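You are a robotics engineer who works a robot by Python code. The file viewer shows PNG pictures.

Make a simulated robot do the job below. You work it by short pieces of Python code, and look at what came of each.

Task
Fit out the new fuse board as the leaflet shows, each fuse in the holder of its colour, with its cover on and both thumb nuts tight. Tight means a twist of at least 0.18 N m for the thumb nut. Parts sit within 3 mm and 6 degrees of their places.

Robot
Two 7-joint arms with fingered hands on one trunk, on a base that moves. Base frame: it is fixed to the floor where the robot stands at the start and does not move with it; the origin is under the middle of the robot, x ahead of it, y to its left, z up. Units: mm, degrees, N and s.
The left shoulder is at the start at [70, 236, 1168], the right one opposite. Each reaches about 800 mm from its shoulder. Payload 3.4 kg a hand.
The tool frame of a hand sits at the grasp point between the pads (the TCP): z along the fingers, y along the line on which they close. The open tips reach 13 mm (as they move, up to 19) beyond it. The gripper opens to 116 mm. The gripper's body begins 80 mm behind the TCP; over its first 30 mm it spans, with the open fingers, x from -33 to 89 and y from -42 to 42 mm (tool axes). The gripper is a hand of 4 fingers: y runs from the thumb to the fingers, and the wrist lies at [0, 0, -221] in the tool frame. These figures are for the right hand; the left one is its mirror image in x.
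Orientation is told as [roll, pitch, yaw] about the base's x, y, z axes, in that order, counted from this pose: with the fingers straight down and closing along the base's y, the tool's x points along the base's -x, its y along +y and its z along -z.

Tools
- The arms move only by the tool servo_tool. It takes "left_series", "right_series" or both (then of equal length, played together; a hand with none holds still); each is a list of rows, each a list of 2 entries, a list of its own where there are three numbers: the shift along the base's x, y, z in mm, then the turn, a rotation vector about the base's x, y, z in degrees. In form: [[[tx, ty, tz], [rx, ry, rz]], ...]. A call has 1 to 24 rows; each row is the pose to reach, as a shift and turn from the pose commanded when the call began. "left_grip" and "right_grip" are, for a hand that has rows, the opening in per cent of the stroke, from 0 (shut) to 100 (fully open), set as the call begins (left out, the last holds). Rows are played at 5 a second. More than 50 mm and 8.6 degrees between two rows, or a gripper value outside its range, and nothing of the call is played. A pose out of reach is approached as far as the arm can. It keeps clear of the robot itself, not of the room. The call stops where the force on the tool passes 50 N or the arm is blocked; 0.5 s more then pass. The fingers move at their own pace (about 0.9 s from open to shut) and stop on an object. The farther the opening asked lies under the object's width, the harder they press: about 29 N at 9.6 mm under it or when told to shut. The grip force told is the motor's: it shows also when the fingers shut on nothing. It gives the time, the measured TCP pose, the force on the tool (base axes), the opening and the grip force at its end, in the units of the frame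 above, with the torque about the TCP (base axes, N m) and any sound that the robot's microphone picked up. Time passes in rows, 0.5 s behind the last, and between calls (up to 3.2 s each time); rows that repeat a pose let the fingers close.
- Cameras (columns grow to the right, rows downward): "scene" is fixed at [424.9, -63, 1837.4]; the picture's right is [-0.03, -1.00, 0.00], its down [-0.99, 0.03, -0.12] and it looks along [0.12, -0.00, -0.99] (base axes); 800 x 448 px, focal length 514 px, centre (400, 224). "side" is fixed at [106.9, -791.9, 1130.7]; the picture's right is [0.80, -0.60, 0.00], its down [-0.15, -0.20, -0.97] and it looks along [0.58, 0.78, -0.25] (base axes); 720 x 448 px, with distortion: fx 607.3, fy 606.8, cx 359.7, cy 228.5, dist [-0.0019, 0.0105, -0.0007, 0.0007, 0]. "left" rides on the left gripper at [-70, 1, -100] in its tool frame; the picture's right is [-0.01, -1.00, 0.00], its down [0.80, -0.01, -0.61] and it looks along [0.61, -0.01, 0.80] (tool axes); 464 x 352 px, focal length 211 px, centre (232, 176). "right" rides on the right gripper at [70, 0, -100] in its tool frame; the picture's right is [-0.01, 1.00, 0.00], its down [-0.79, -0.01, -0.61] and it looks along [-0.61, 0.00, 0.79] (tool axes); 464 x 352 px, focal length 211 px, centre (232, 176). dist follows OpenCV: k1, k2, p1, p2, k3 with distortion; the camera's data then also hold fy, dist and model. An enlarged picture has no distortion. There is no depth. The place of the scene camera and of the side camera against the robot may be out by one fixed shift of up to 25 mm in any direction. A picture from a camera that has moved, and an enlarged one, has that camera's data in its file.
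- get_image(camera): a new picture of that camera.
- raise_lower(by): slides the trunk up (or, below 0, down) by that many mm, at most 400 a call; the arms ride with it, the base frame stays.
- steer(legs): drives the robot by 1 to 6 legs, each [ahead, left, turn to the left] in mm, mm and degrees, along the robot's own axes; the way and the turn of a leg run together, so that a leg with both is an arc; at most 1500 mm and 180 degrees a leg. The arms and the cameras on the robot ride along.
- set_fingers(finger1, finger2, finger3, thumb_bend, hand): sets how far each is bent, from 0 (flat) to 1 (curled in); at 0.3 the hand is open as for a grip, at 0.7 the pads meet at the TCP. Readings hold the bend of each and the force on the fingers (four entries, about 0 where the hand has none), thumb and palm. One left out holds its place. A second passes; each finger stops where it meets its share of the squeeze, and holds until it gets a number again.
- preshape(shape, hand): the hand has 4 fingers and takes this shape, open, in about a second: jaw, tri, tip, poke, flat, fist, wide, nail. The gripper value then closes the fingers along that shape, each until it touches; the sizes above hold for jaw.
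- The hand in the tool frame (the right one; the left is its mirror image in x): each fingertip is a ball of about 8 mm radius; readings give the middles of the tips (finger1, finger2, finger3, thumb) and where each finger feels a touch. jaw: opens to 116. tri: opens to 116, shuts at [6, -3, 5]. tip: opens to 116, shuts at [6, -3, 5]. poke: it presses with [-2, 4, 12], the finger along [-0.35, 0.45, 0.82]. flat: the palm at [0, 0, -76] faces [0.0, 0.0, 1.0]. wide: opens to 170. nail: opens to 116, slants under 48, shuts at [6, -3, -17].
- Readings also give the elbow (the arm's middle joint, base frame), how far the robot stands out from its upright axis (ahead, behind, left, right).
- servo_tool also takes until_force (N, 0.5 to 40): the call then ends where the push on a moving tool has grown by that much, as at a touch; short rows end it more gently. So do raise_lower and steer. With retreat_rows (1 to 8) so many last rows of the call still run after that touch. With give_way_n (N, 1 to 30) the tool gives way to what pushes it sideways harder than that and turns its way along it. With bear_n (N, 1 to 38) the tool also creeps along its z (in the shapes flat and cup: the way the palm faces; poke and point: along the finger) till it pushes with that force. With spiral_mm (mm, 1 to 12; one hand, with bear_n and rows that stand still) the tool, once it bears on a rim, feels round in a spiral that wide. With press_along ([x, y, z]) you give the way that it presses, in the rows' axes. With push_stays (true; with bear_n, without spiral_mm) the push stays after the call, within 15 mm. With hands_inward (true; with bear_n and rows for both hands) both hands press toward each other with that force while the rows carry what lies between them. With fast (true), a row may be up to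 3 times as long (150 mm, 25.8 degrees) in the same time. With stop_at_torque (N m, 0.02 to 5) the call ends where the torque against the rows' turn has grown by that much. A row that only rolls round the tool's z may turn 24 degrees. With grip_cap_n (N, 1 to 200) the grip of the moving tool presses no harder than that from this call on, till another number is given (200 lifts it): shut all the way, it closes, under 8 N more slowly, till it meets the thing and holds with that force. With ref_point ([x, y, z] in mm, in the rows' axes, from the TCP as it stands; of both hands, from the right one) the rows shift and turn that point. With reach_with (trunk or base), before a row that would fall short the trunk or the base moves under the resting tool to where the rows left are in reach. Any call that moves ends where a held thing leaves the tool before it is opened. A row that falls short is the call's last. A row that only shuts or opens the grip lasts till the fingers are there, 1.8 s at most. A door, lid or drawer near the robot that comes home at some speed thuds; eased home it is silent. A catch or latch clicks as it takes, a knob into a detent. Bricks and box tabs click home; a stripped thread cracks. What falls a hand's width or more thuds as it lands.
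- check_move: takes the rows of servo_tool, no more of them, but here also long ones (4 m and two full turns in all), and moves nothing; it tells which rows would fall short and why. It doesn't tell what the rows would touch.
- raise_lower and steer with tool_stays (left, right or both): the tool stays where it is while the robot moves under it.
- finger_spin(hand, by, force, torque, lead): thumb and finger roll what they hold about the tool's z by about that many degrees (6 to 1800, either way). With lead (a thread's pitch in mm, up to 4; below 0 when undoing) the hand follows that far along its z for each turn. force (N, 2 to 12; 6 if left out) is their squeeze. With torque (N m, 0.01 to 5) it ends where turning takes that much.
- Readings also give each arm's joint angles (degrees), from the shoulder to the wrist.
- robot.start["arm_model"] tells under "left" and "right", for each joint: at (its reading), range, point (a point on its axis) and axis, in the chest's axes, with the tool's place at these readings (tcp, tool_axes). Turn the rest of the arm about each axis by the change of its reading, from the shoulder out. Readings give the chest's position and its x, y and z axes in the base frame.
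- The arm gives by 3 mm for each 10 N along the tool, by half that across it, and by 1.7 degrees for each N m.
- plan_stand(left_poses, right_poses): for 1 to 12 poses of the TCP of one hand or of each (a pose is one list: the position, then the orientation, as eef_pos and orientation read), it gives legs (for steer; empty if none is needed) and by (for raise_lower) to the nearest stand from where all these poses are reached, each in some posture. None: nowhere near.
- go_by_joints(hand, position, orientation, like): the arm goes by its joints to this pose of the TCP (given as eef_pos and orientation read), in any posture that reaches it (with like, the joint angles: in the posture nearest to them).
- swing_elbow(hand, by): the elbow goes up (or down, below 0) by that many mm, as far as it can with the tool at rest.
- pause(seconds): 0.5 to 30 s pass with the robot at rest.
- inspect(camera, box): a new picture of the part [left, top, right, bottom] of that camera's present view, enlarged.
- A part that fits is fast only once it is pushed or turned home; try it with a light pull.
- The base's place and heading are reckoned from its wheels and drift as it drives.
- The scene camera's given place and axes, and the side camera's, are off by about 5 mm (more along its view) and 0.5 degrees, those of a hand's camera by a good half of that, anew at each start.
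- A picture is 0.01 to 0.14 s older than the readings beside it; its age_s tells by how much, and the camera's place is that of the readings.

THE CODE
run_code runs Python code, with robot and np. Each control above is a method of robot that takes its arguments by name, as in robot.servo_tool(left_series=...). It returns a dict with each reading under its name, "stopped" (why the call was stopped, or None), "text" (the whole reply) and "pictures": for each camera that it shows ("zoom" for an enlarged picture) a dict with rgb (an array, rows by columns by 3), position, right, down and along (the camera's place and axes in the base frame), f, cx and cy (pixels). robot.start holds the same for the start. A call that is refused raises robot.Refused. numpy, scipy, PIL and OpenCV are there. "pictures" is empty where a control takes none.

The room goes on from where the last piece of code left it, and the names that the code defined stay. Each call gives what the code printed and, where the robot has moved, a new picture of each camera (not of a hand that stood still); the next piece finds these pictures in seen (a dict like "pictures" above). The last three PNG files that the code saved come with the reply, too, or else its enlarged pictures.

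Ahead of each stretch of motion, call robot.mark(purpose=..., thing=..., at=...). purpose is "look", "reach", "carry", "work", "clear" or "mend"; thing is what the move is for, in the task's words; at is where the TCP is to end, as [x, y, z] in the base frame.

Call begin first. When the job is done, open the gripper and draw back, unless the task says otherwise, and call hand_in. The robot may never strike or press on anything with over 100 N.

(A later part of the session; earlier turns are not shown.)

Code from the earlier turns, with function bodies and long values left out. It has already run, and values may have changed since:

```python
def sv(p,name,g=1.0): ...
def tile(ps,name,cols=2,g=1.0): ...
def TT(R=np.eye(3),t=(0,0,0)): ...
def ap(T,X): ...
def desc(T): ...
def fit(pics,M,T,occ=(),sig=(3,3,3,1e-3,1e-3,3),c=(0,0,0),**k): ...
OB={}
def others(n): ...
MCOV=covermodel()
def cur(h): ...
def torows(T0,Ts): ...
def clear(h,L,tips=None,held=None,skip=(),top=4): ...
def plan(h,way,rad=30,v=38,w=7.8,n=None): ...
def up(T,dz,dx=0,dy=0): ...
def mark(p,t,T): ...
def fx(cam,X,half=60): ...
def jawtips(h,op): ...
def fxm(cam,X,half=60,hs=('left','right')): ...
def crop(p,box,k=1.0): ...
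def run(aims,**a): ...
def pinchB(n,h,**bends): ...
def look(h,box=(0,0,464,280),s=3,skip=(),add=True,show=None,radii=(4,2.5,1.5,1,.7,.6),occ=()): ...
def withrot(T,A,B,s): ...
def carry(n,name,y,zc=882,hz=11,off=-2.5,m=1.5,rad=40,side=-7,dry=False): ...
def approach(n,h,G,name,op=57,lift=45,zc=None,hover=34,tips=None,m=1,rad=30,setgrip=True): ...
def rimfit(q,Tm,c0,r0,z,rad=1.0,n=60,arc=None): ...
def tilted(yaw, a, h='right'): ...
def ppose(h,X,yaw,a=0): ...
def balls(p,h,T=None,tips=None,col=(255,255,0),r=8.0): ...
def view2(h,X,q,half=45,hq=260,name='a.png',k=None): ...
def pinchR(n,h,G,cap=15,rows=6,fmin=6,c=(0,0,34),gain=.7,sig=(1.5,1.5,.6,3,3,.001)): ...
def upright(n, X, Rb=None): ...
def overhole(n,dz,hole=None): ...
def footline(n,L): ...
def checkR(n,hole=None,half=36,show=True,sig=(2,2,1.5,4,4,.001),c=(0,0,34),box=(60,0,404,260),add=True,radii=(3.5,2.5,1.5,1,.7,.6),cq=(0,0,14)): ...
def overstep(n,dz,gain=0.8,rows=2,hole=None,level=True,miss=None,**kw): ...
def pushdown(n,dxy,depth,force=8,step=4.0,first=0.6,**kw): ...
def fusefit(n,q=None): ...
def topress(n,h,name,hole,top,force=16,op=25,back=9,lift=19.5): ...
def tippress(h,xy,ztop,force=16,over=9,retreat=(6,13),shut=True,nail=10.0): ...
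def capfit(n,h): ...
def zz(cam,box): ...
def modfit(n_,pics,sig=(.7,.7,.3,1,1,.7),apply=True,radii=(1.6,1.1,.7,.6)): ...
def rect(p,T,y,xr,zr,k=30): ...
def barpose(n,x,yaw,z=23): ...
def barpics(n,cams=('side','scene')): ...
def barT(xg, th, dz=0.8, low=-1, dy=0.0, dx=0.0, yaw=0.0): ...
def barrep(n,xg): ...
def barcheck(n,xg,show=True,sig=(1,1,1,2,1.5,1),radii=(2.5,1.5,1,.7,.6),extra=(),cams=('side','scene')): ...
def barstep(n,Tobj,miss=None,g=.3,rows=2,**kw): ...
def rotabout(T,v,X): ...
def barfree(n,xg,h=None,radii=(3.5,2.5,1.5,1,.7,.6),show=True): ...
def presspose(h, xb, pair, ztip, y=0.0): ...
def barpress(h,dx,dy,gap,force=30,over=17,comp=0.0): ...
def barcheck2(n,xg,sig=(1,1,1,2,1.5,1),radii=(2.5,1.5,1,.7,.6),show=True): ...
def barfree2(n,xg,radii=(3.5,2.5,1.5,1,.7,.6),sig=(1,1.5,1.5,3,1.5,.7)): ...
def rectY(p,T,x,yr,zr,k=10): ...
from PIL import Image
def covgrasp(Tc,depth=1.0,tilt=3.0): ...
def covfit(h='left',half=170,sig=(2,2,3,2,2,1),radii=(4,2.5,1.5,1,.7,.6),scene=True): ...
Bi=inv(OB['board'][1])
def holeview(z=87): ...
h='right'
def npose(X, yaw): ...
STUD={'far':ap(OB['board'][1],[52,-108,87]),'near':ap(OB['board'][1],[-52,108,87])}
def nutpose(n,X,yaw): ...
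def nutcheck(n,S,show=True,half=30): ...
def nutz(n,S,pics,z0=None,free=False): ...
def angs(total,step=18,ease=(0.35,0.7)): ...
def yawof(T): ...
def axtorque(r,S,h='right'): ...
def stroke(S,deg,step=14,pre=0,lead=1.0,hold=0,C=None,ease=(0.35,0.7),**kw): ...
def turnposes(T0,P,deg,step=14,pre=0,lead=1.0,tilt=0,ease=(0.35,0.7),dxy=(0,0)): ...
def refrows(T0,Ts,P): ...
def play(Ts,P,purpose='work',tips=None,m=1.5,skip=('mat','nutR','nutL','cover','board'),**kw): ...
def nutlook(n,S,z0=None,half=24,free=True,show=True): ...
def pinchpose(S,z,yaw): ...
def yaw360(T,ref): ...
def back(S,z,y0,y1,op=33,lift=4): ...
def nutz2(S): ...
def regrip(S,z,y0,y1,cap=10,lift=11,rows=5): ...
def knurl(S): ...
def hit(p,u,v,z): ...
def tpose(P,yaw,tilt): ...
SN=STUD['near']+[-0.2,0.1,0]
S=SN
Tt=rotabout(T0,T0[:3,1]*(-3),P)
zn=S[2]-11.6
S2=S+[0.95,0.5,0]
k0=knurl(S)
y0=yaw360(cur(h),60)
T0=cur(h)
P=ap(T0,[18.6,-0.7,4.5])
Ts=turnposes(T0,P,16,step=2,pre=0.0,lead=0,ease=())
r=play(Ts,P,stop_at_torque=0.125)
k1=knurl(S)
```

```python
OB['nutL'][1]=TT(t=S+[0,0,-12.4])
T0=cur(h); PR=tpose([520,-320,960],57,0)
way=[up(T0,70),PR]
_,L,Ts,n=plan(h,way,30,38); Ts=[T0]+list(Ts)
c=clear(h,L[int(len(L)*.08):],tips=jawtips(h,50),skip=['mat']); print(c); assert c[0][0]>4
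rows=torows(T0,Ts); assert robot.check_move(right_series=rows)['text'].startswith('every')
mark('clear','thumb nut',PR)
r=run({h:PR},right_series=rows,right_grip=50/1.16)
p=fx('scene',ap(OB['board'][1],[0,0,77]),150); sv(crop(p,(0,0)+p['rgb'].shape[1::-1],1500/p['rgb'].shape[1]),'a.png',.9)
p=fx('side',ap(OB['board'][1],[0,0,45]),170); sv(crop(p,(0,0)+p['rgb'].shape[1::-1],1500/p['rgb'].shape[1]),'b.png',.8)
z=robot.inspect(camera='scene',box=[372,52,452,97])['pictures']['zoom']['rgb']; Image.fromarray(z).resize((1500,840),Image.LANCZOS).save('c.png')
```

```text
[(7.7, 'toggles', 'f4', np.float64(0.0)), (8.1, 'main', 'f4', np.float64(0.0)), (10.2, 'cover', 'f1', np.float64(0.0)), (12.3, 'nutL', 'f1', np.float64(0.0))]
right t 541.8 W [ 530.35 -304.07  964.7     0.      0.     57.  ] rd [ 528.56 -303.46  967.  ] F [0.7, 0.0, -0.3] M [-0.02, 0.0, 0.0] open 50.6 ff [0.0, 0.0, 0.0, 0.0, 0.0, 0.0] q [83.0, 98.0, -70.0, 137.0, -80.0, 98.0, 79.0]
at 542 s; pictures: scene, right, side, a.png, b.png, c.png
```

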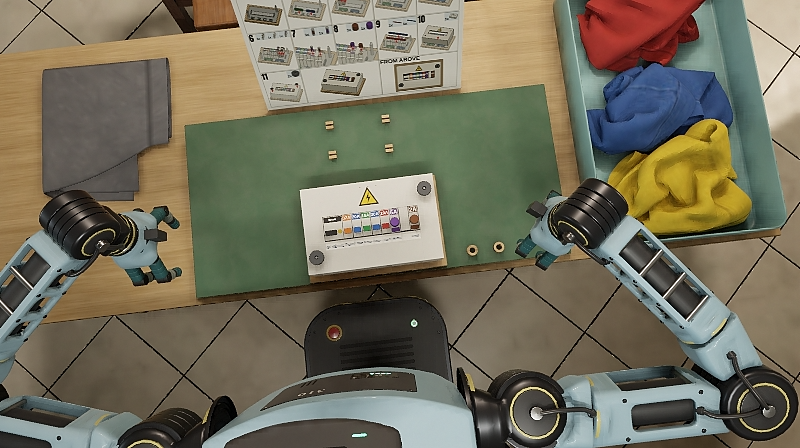

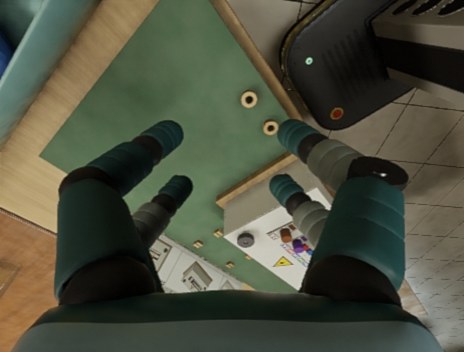

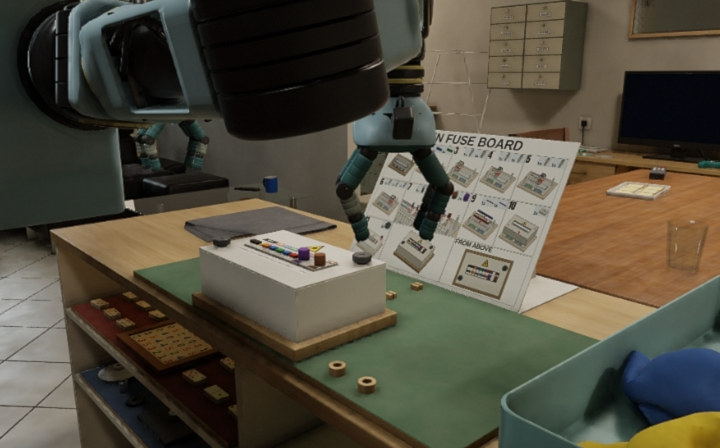

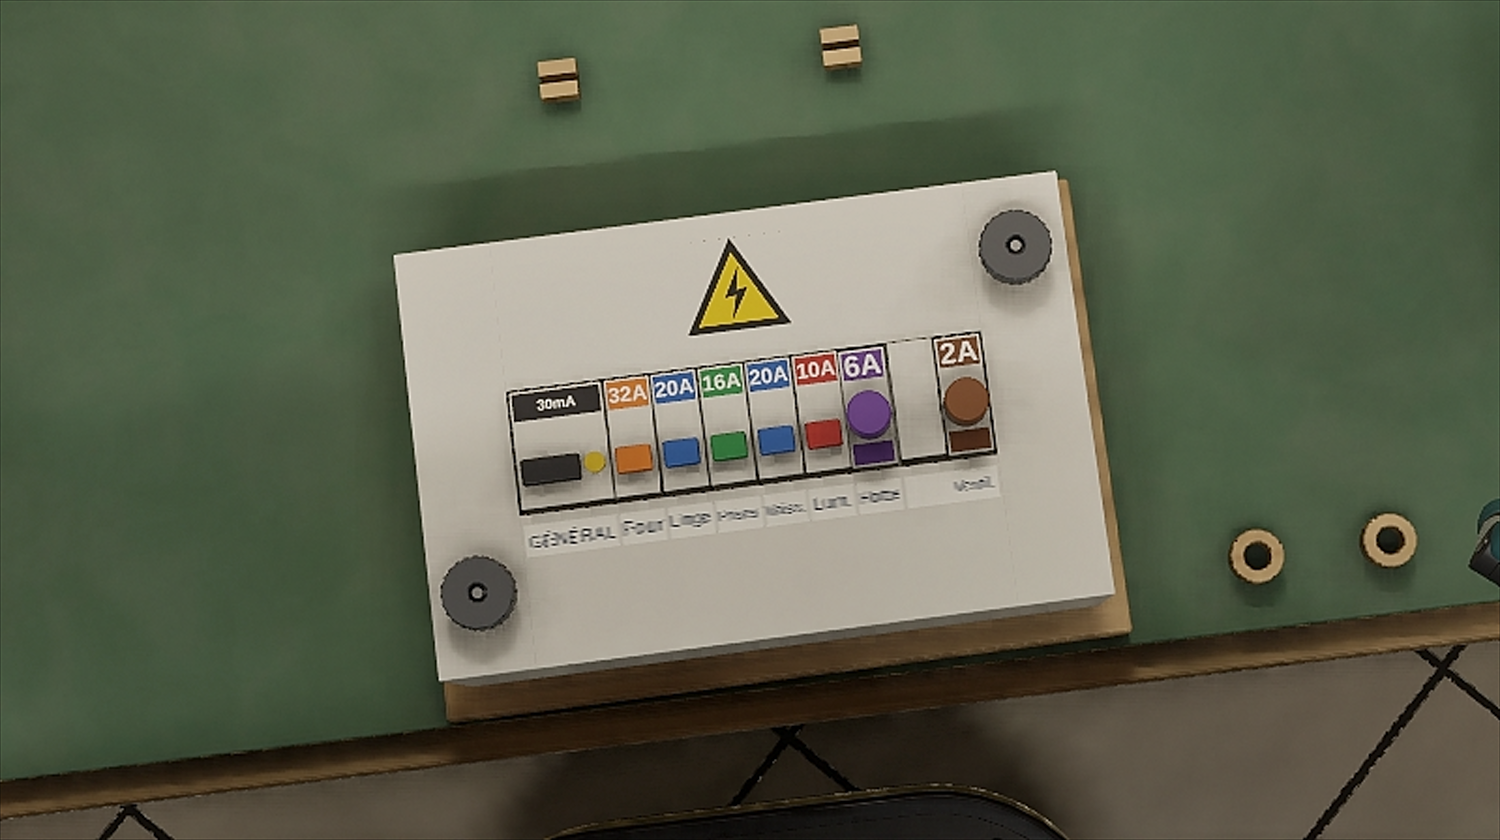

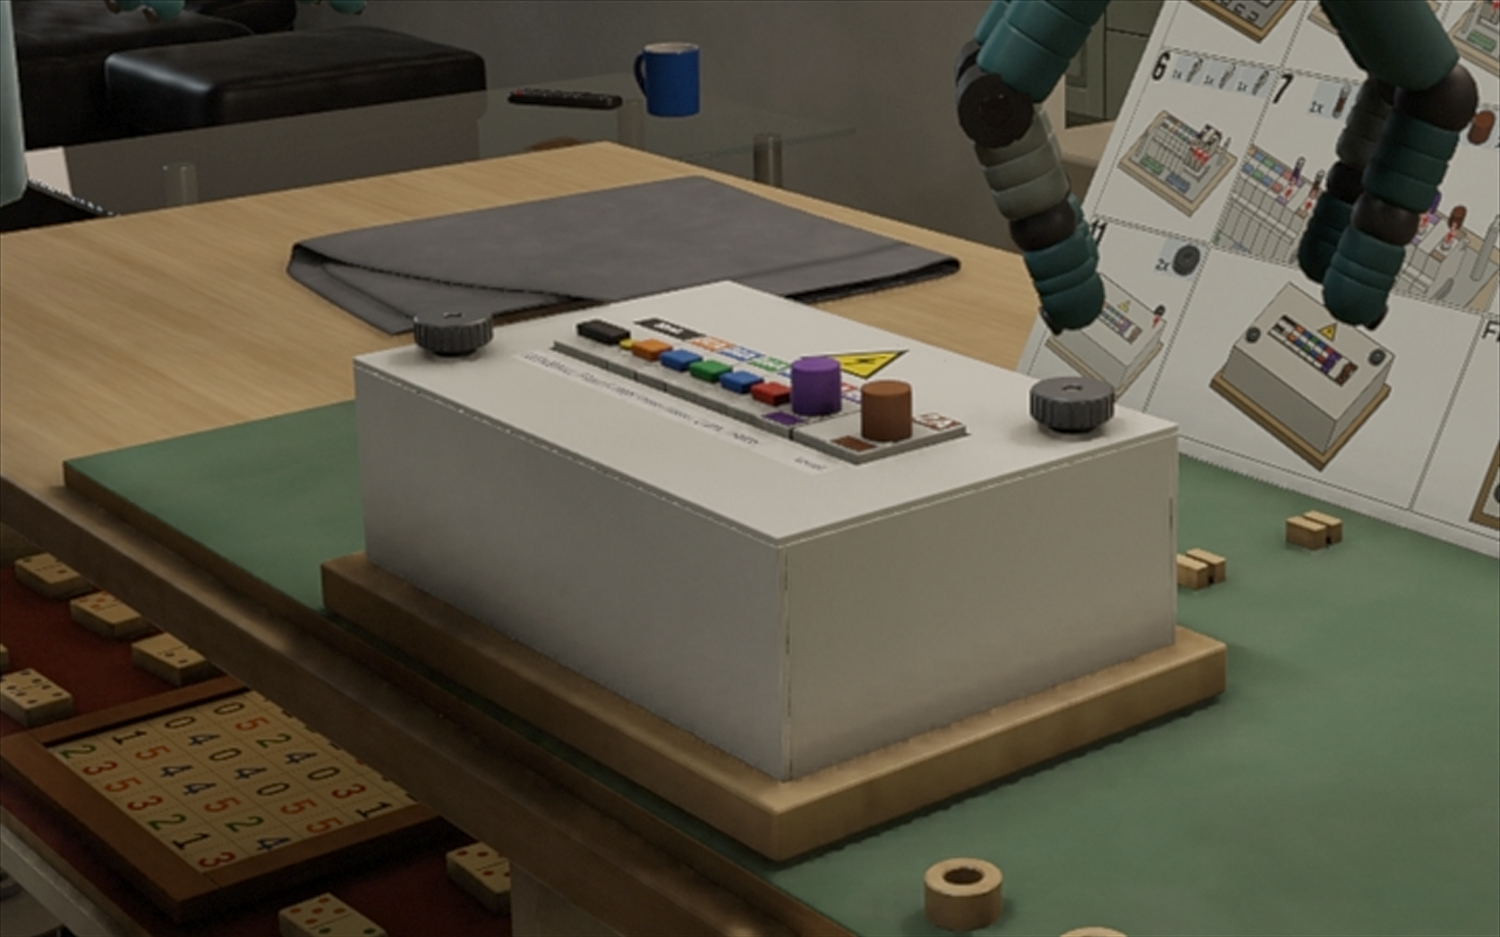

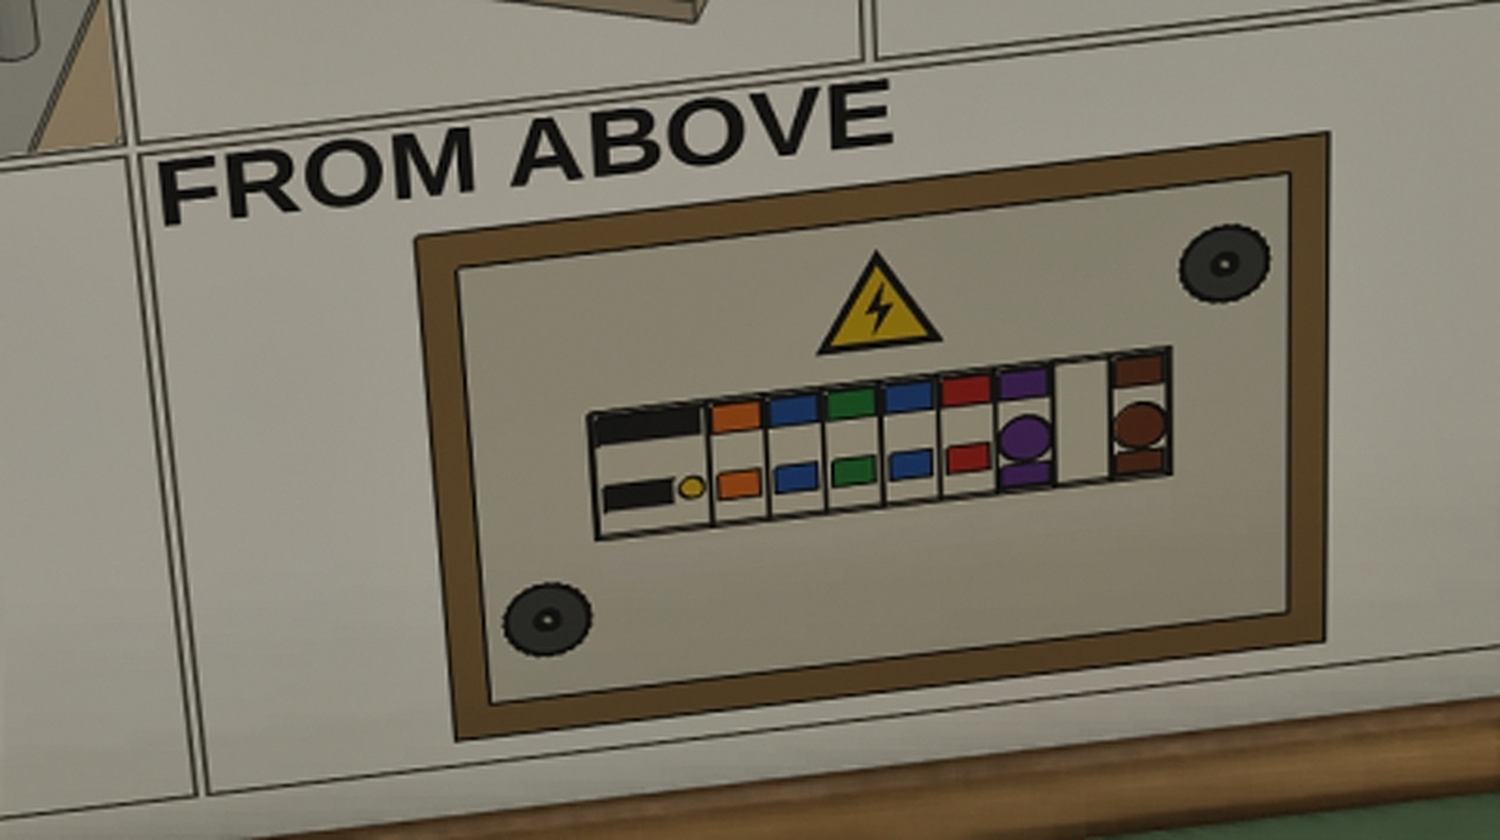

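```python
tile([knurl(STUD['far']),knurl(SN)],'a.png',g=.55)
X=ap(OB['cover'][1],[0,0,45]); dz=fxm('side',X,170); sc=fxm('scene',X+[0,0,30],170)
Tn,sd,info=fit([dz,sc],MCOV,OB['cover'][1],others('cover'),sig=(1,1,2,1,1,.5),c=(0,0,77),step=3,radii=(2.5,1.5,1,.7,.6)); print('cover',desc(Bi@Tn),info)
for n_ in('capP','capB','nutR','nutL'):
    X=ap(OB[n_][1],[0,0,8]); pp=[fxm('side',X,30),fxm('scene',X,30)]
    T_,sd,info=fit(pp,OB[n_][0],OB[n_][1],others(n_),sig=(1,1,1,1,1,.001),c=(0,0,8),step=.7,radii=(1.5,1,.7,.6)); print(n_,desc(Bi@T_),info)
Image.fromarray(robot.start['pictures']['scene']['rgb']).resize((1600,896)).save('b.png')
```

```text
cover [-0.75 -0.08 -3.04  0.12 -0.25 -0.11] [(415, 560, 0.2), (343, 543, 0.16)]
capP [ -5.05 -44.53  77.9    0.94   1.41   0.01] [(191, 235, 0.17), (149, 234, 0.13)]
capB [ -5.   -81.44  78.05   1.44   1.17   6.88] [(196, 235, 0.19), (153, 233, 0.16)]
nutR [  52.14 -108.05   75.03    1.06   -0.73   -5.7 ] [(344, 362, 0.09), (246, 359, 0.25)]
nutL [-51.84 108.4   74.7    0.11  -0.38  -5.69] [(257, 363, 0.12), (274, 359, 0.2)]
at 542 s; pictures: a.png, b.png
```

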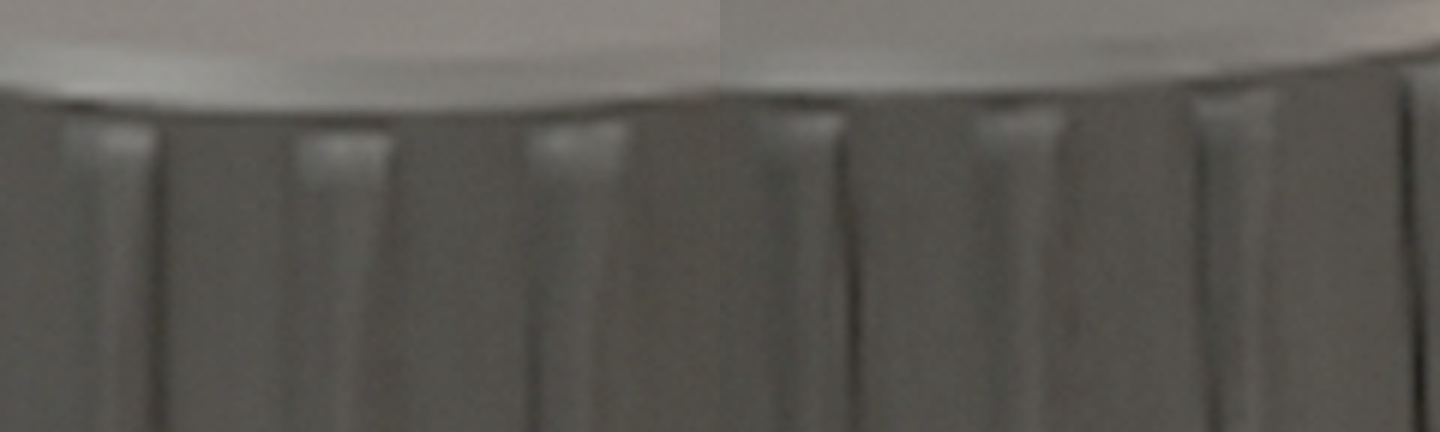

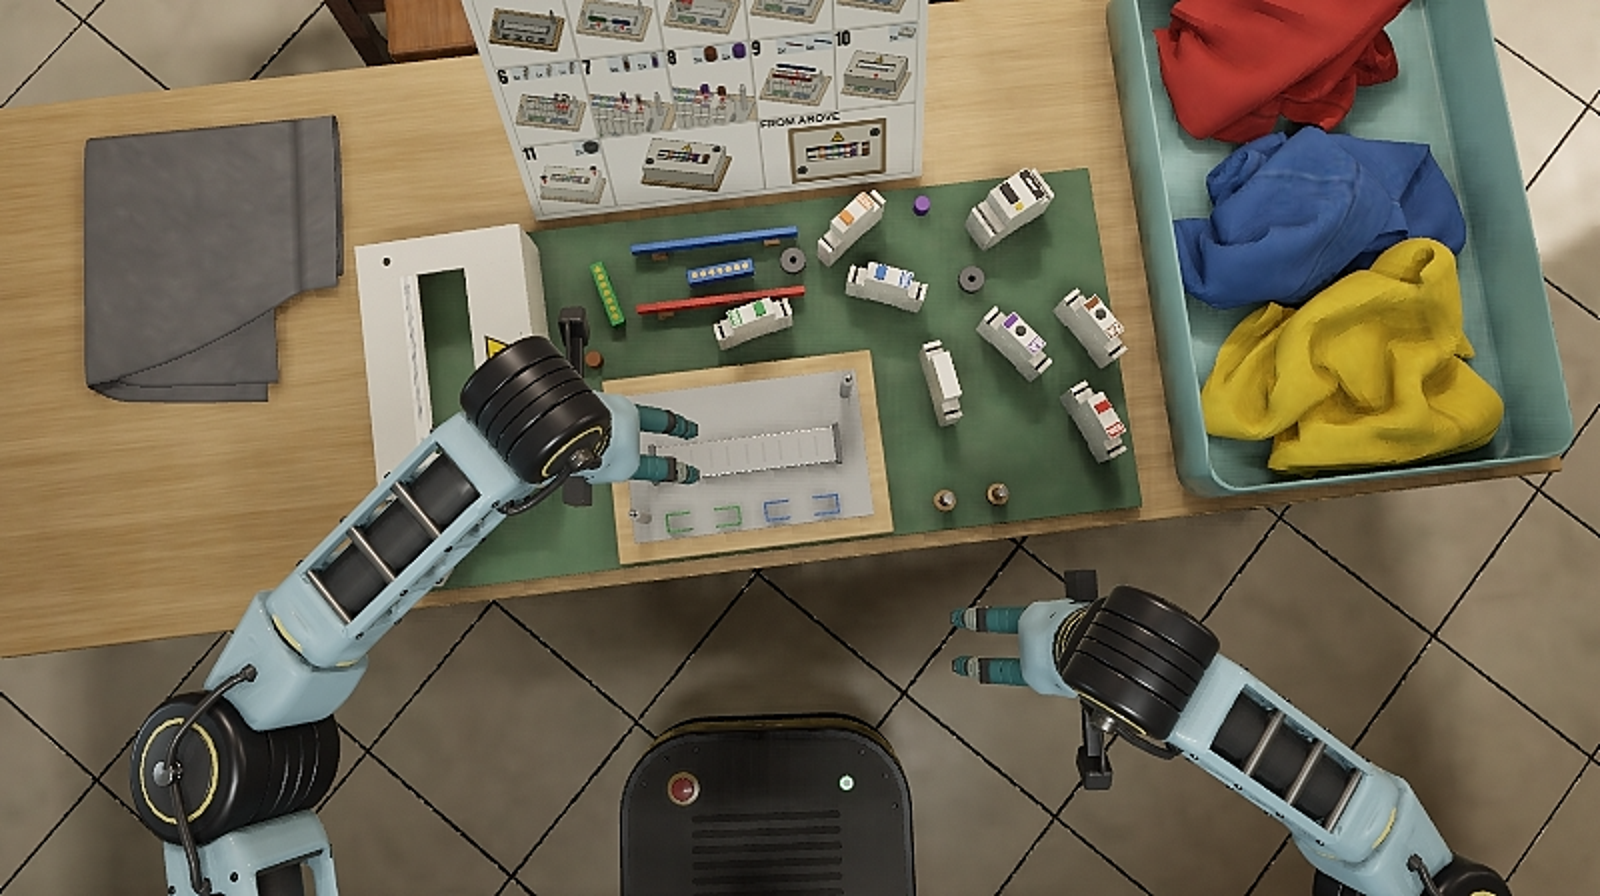

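Request:
hand_in()

```text
Handed in.
```

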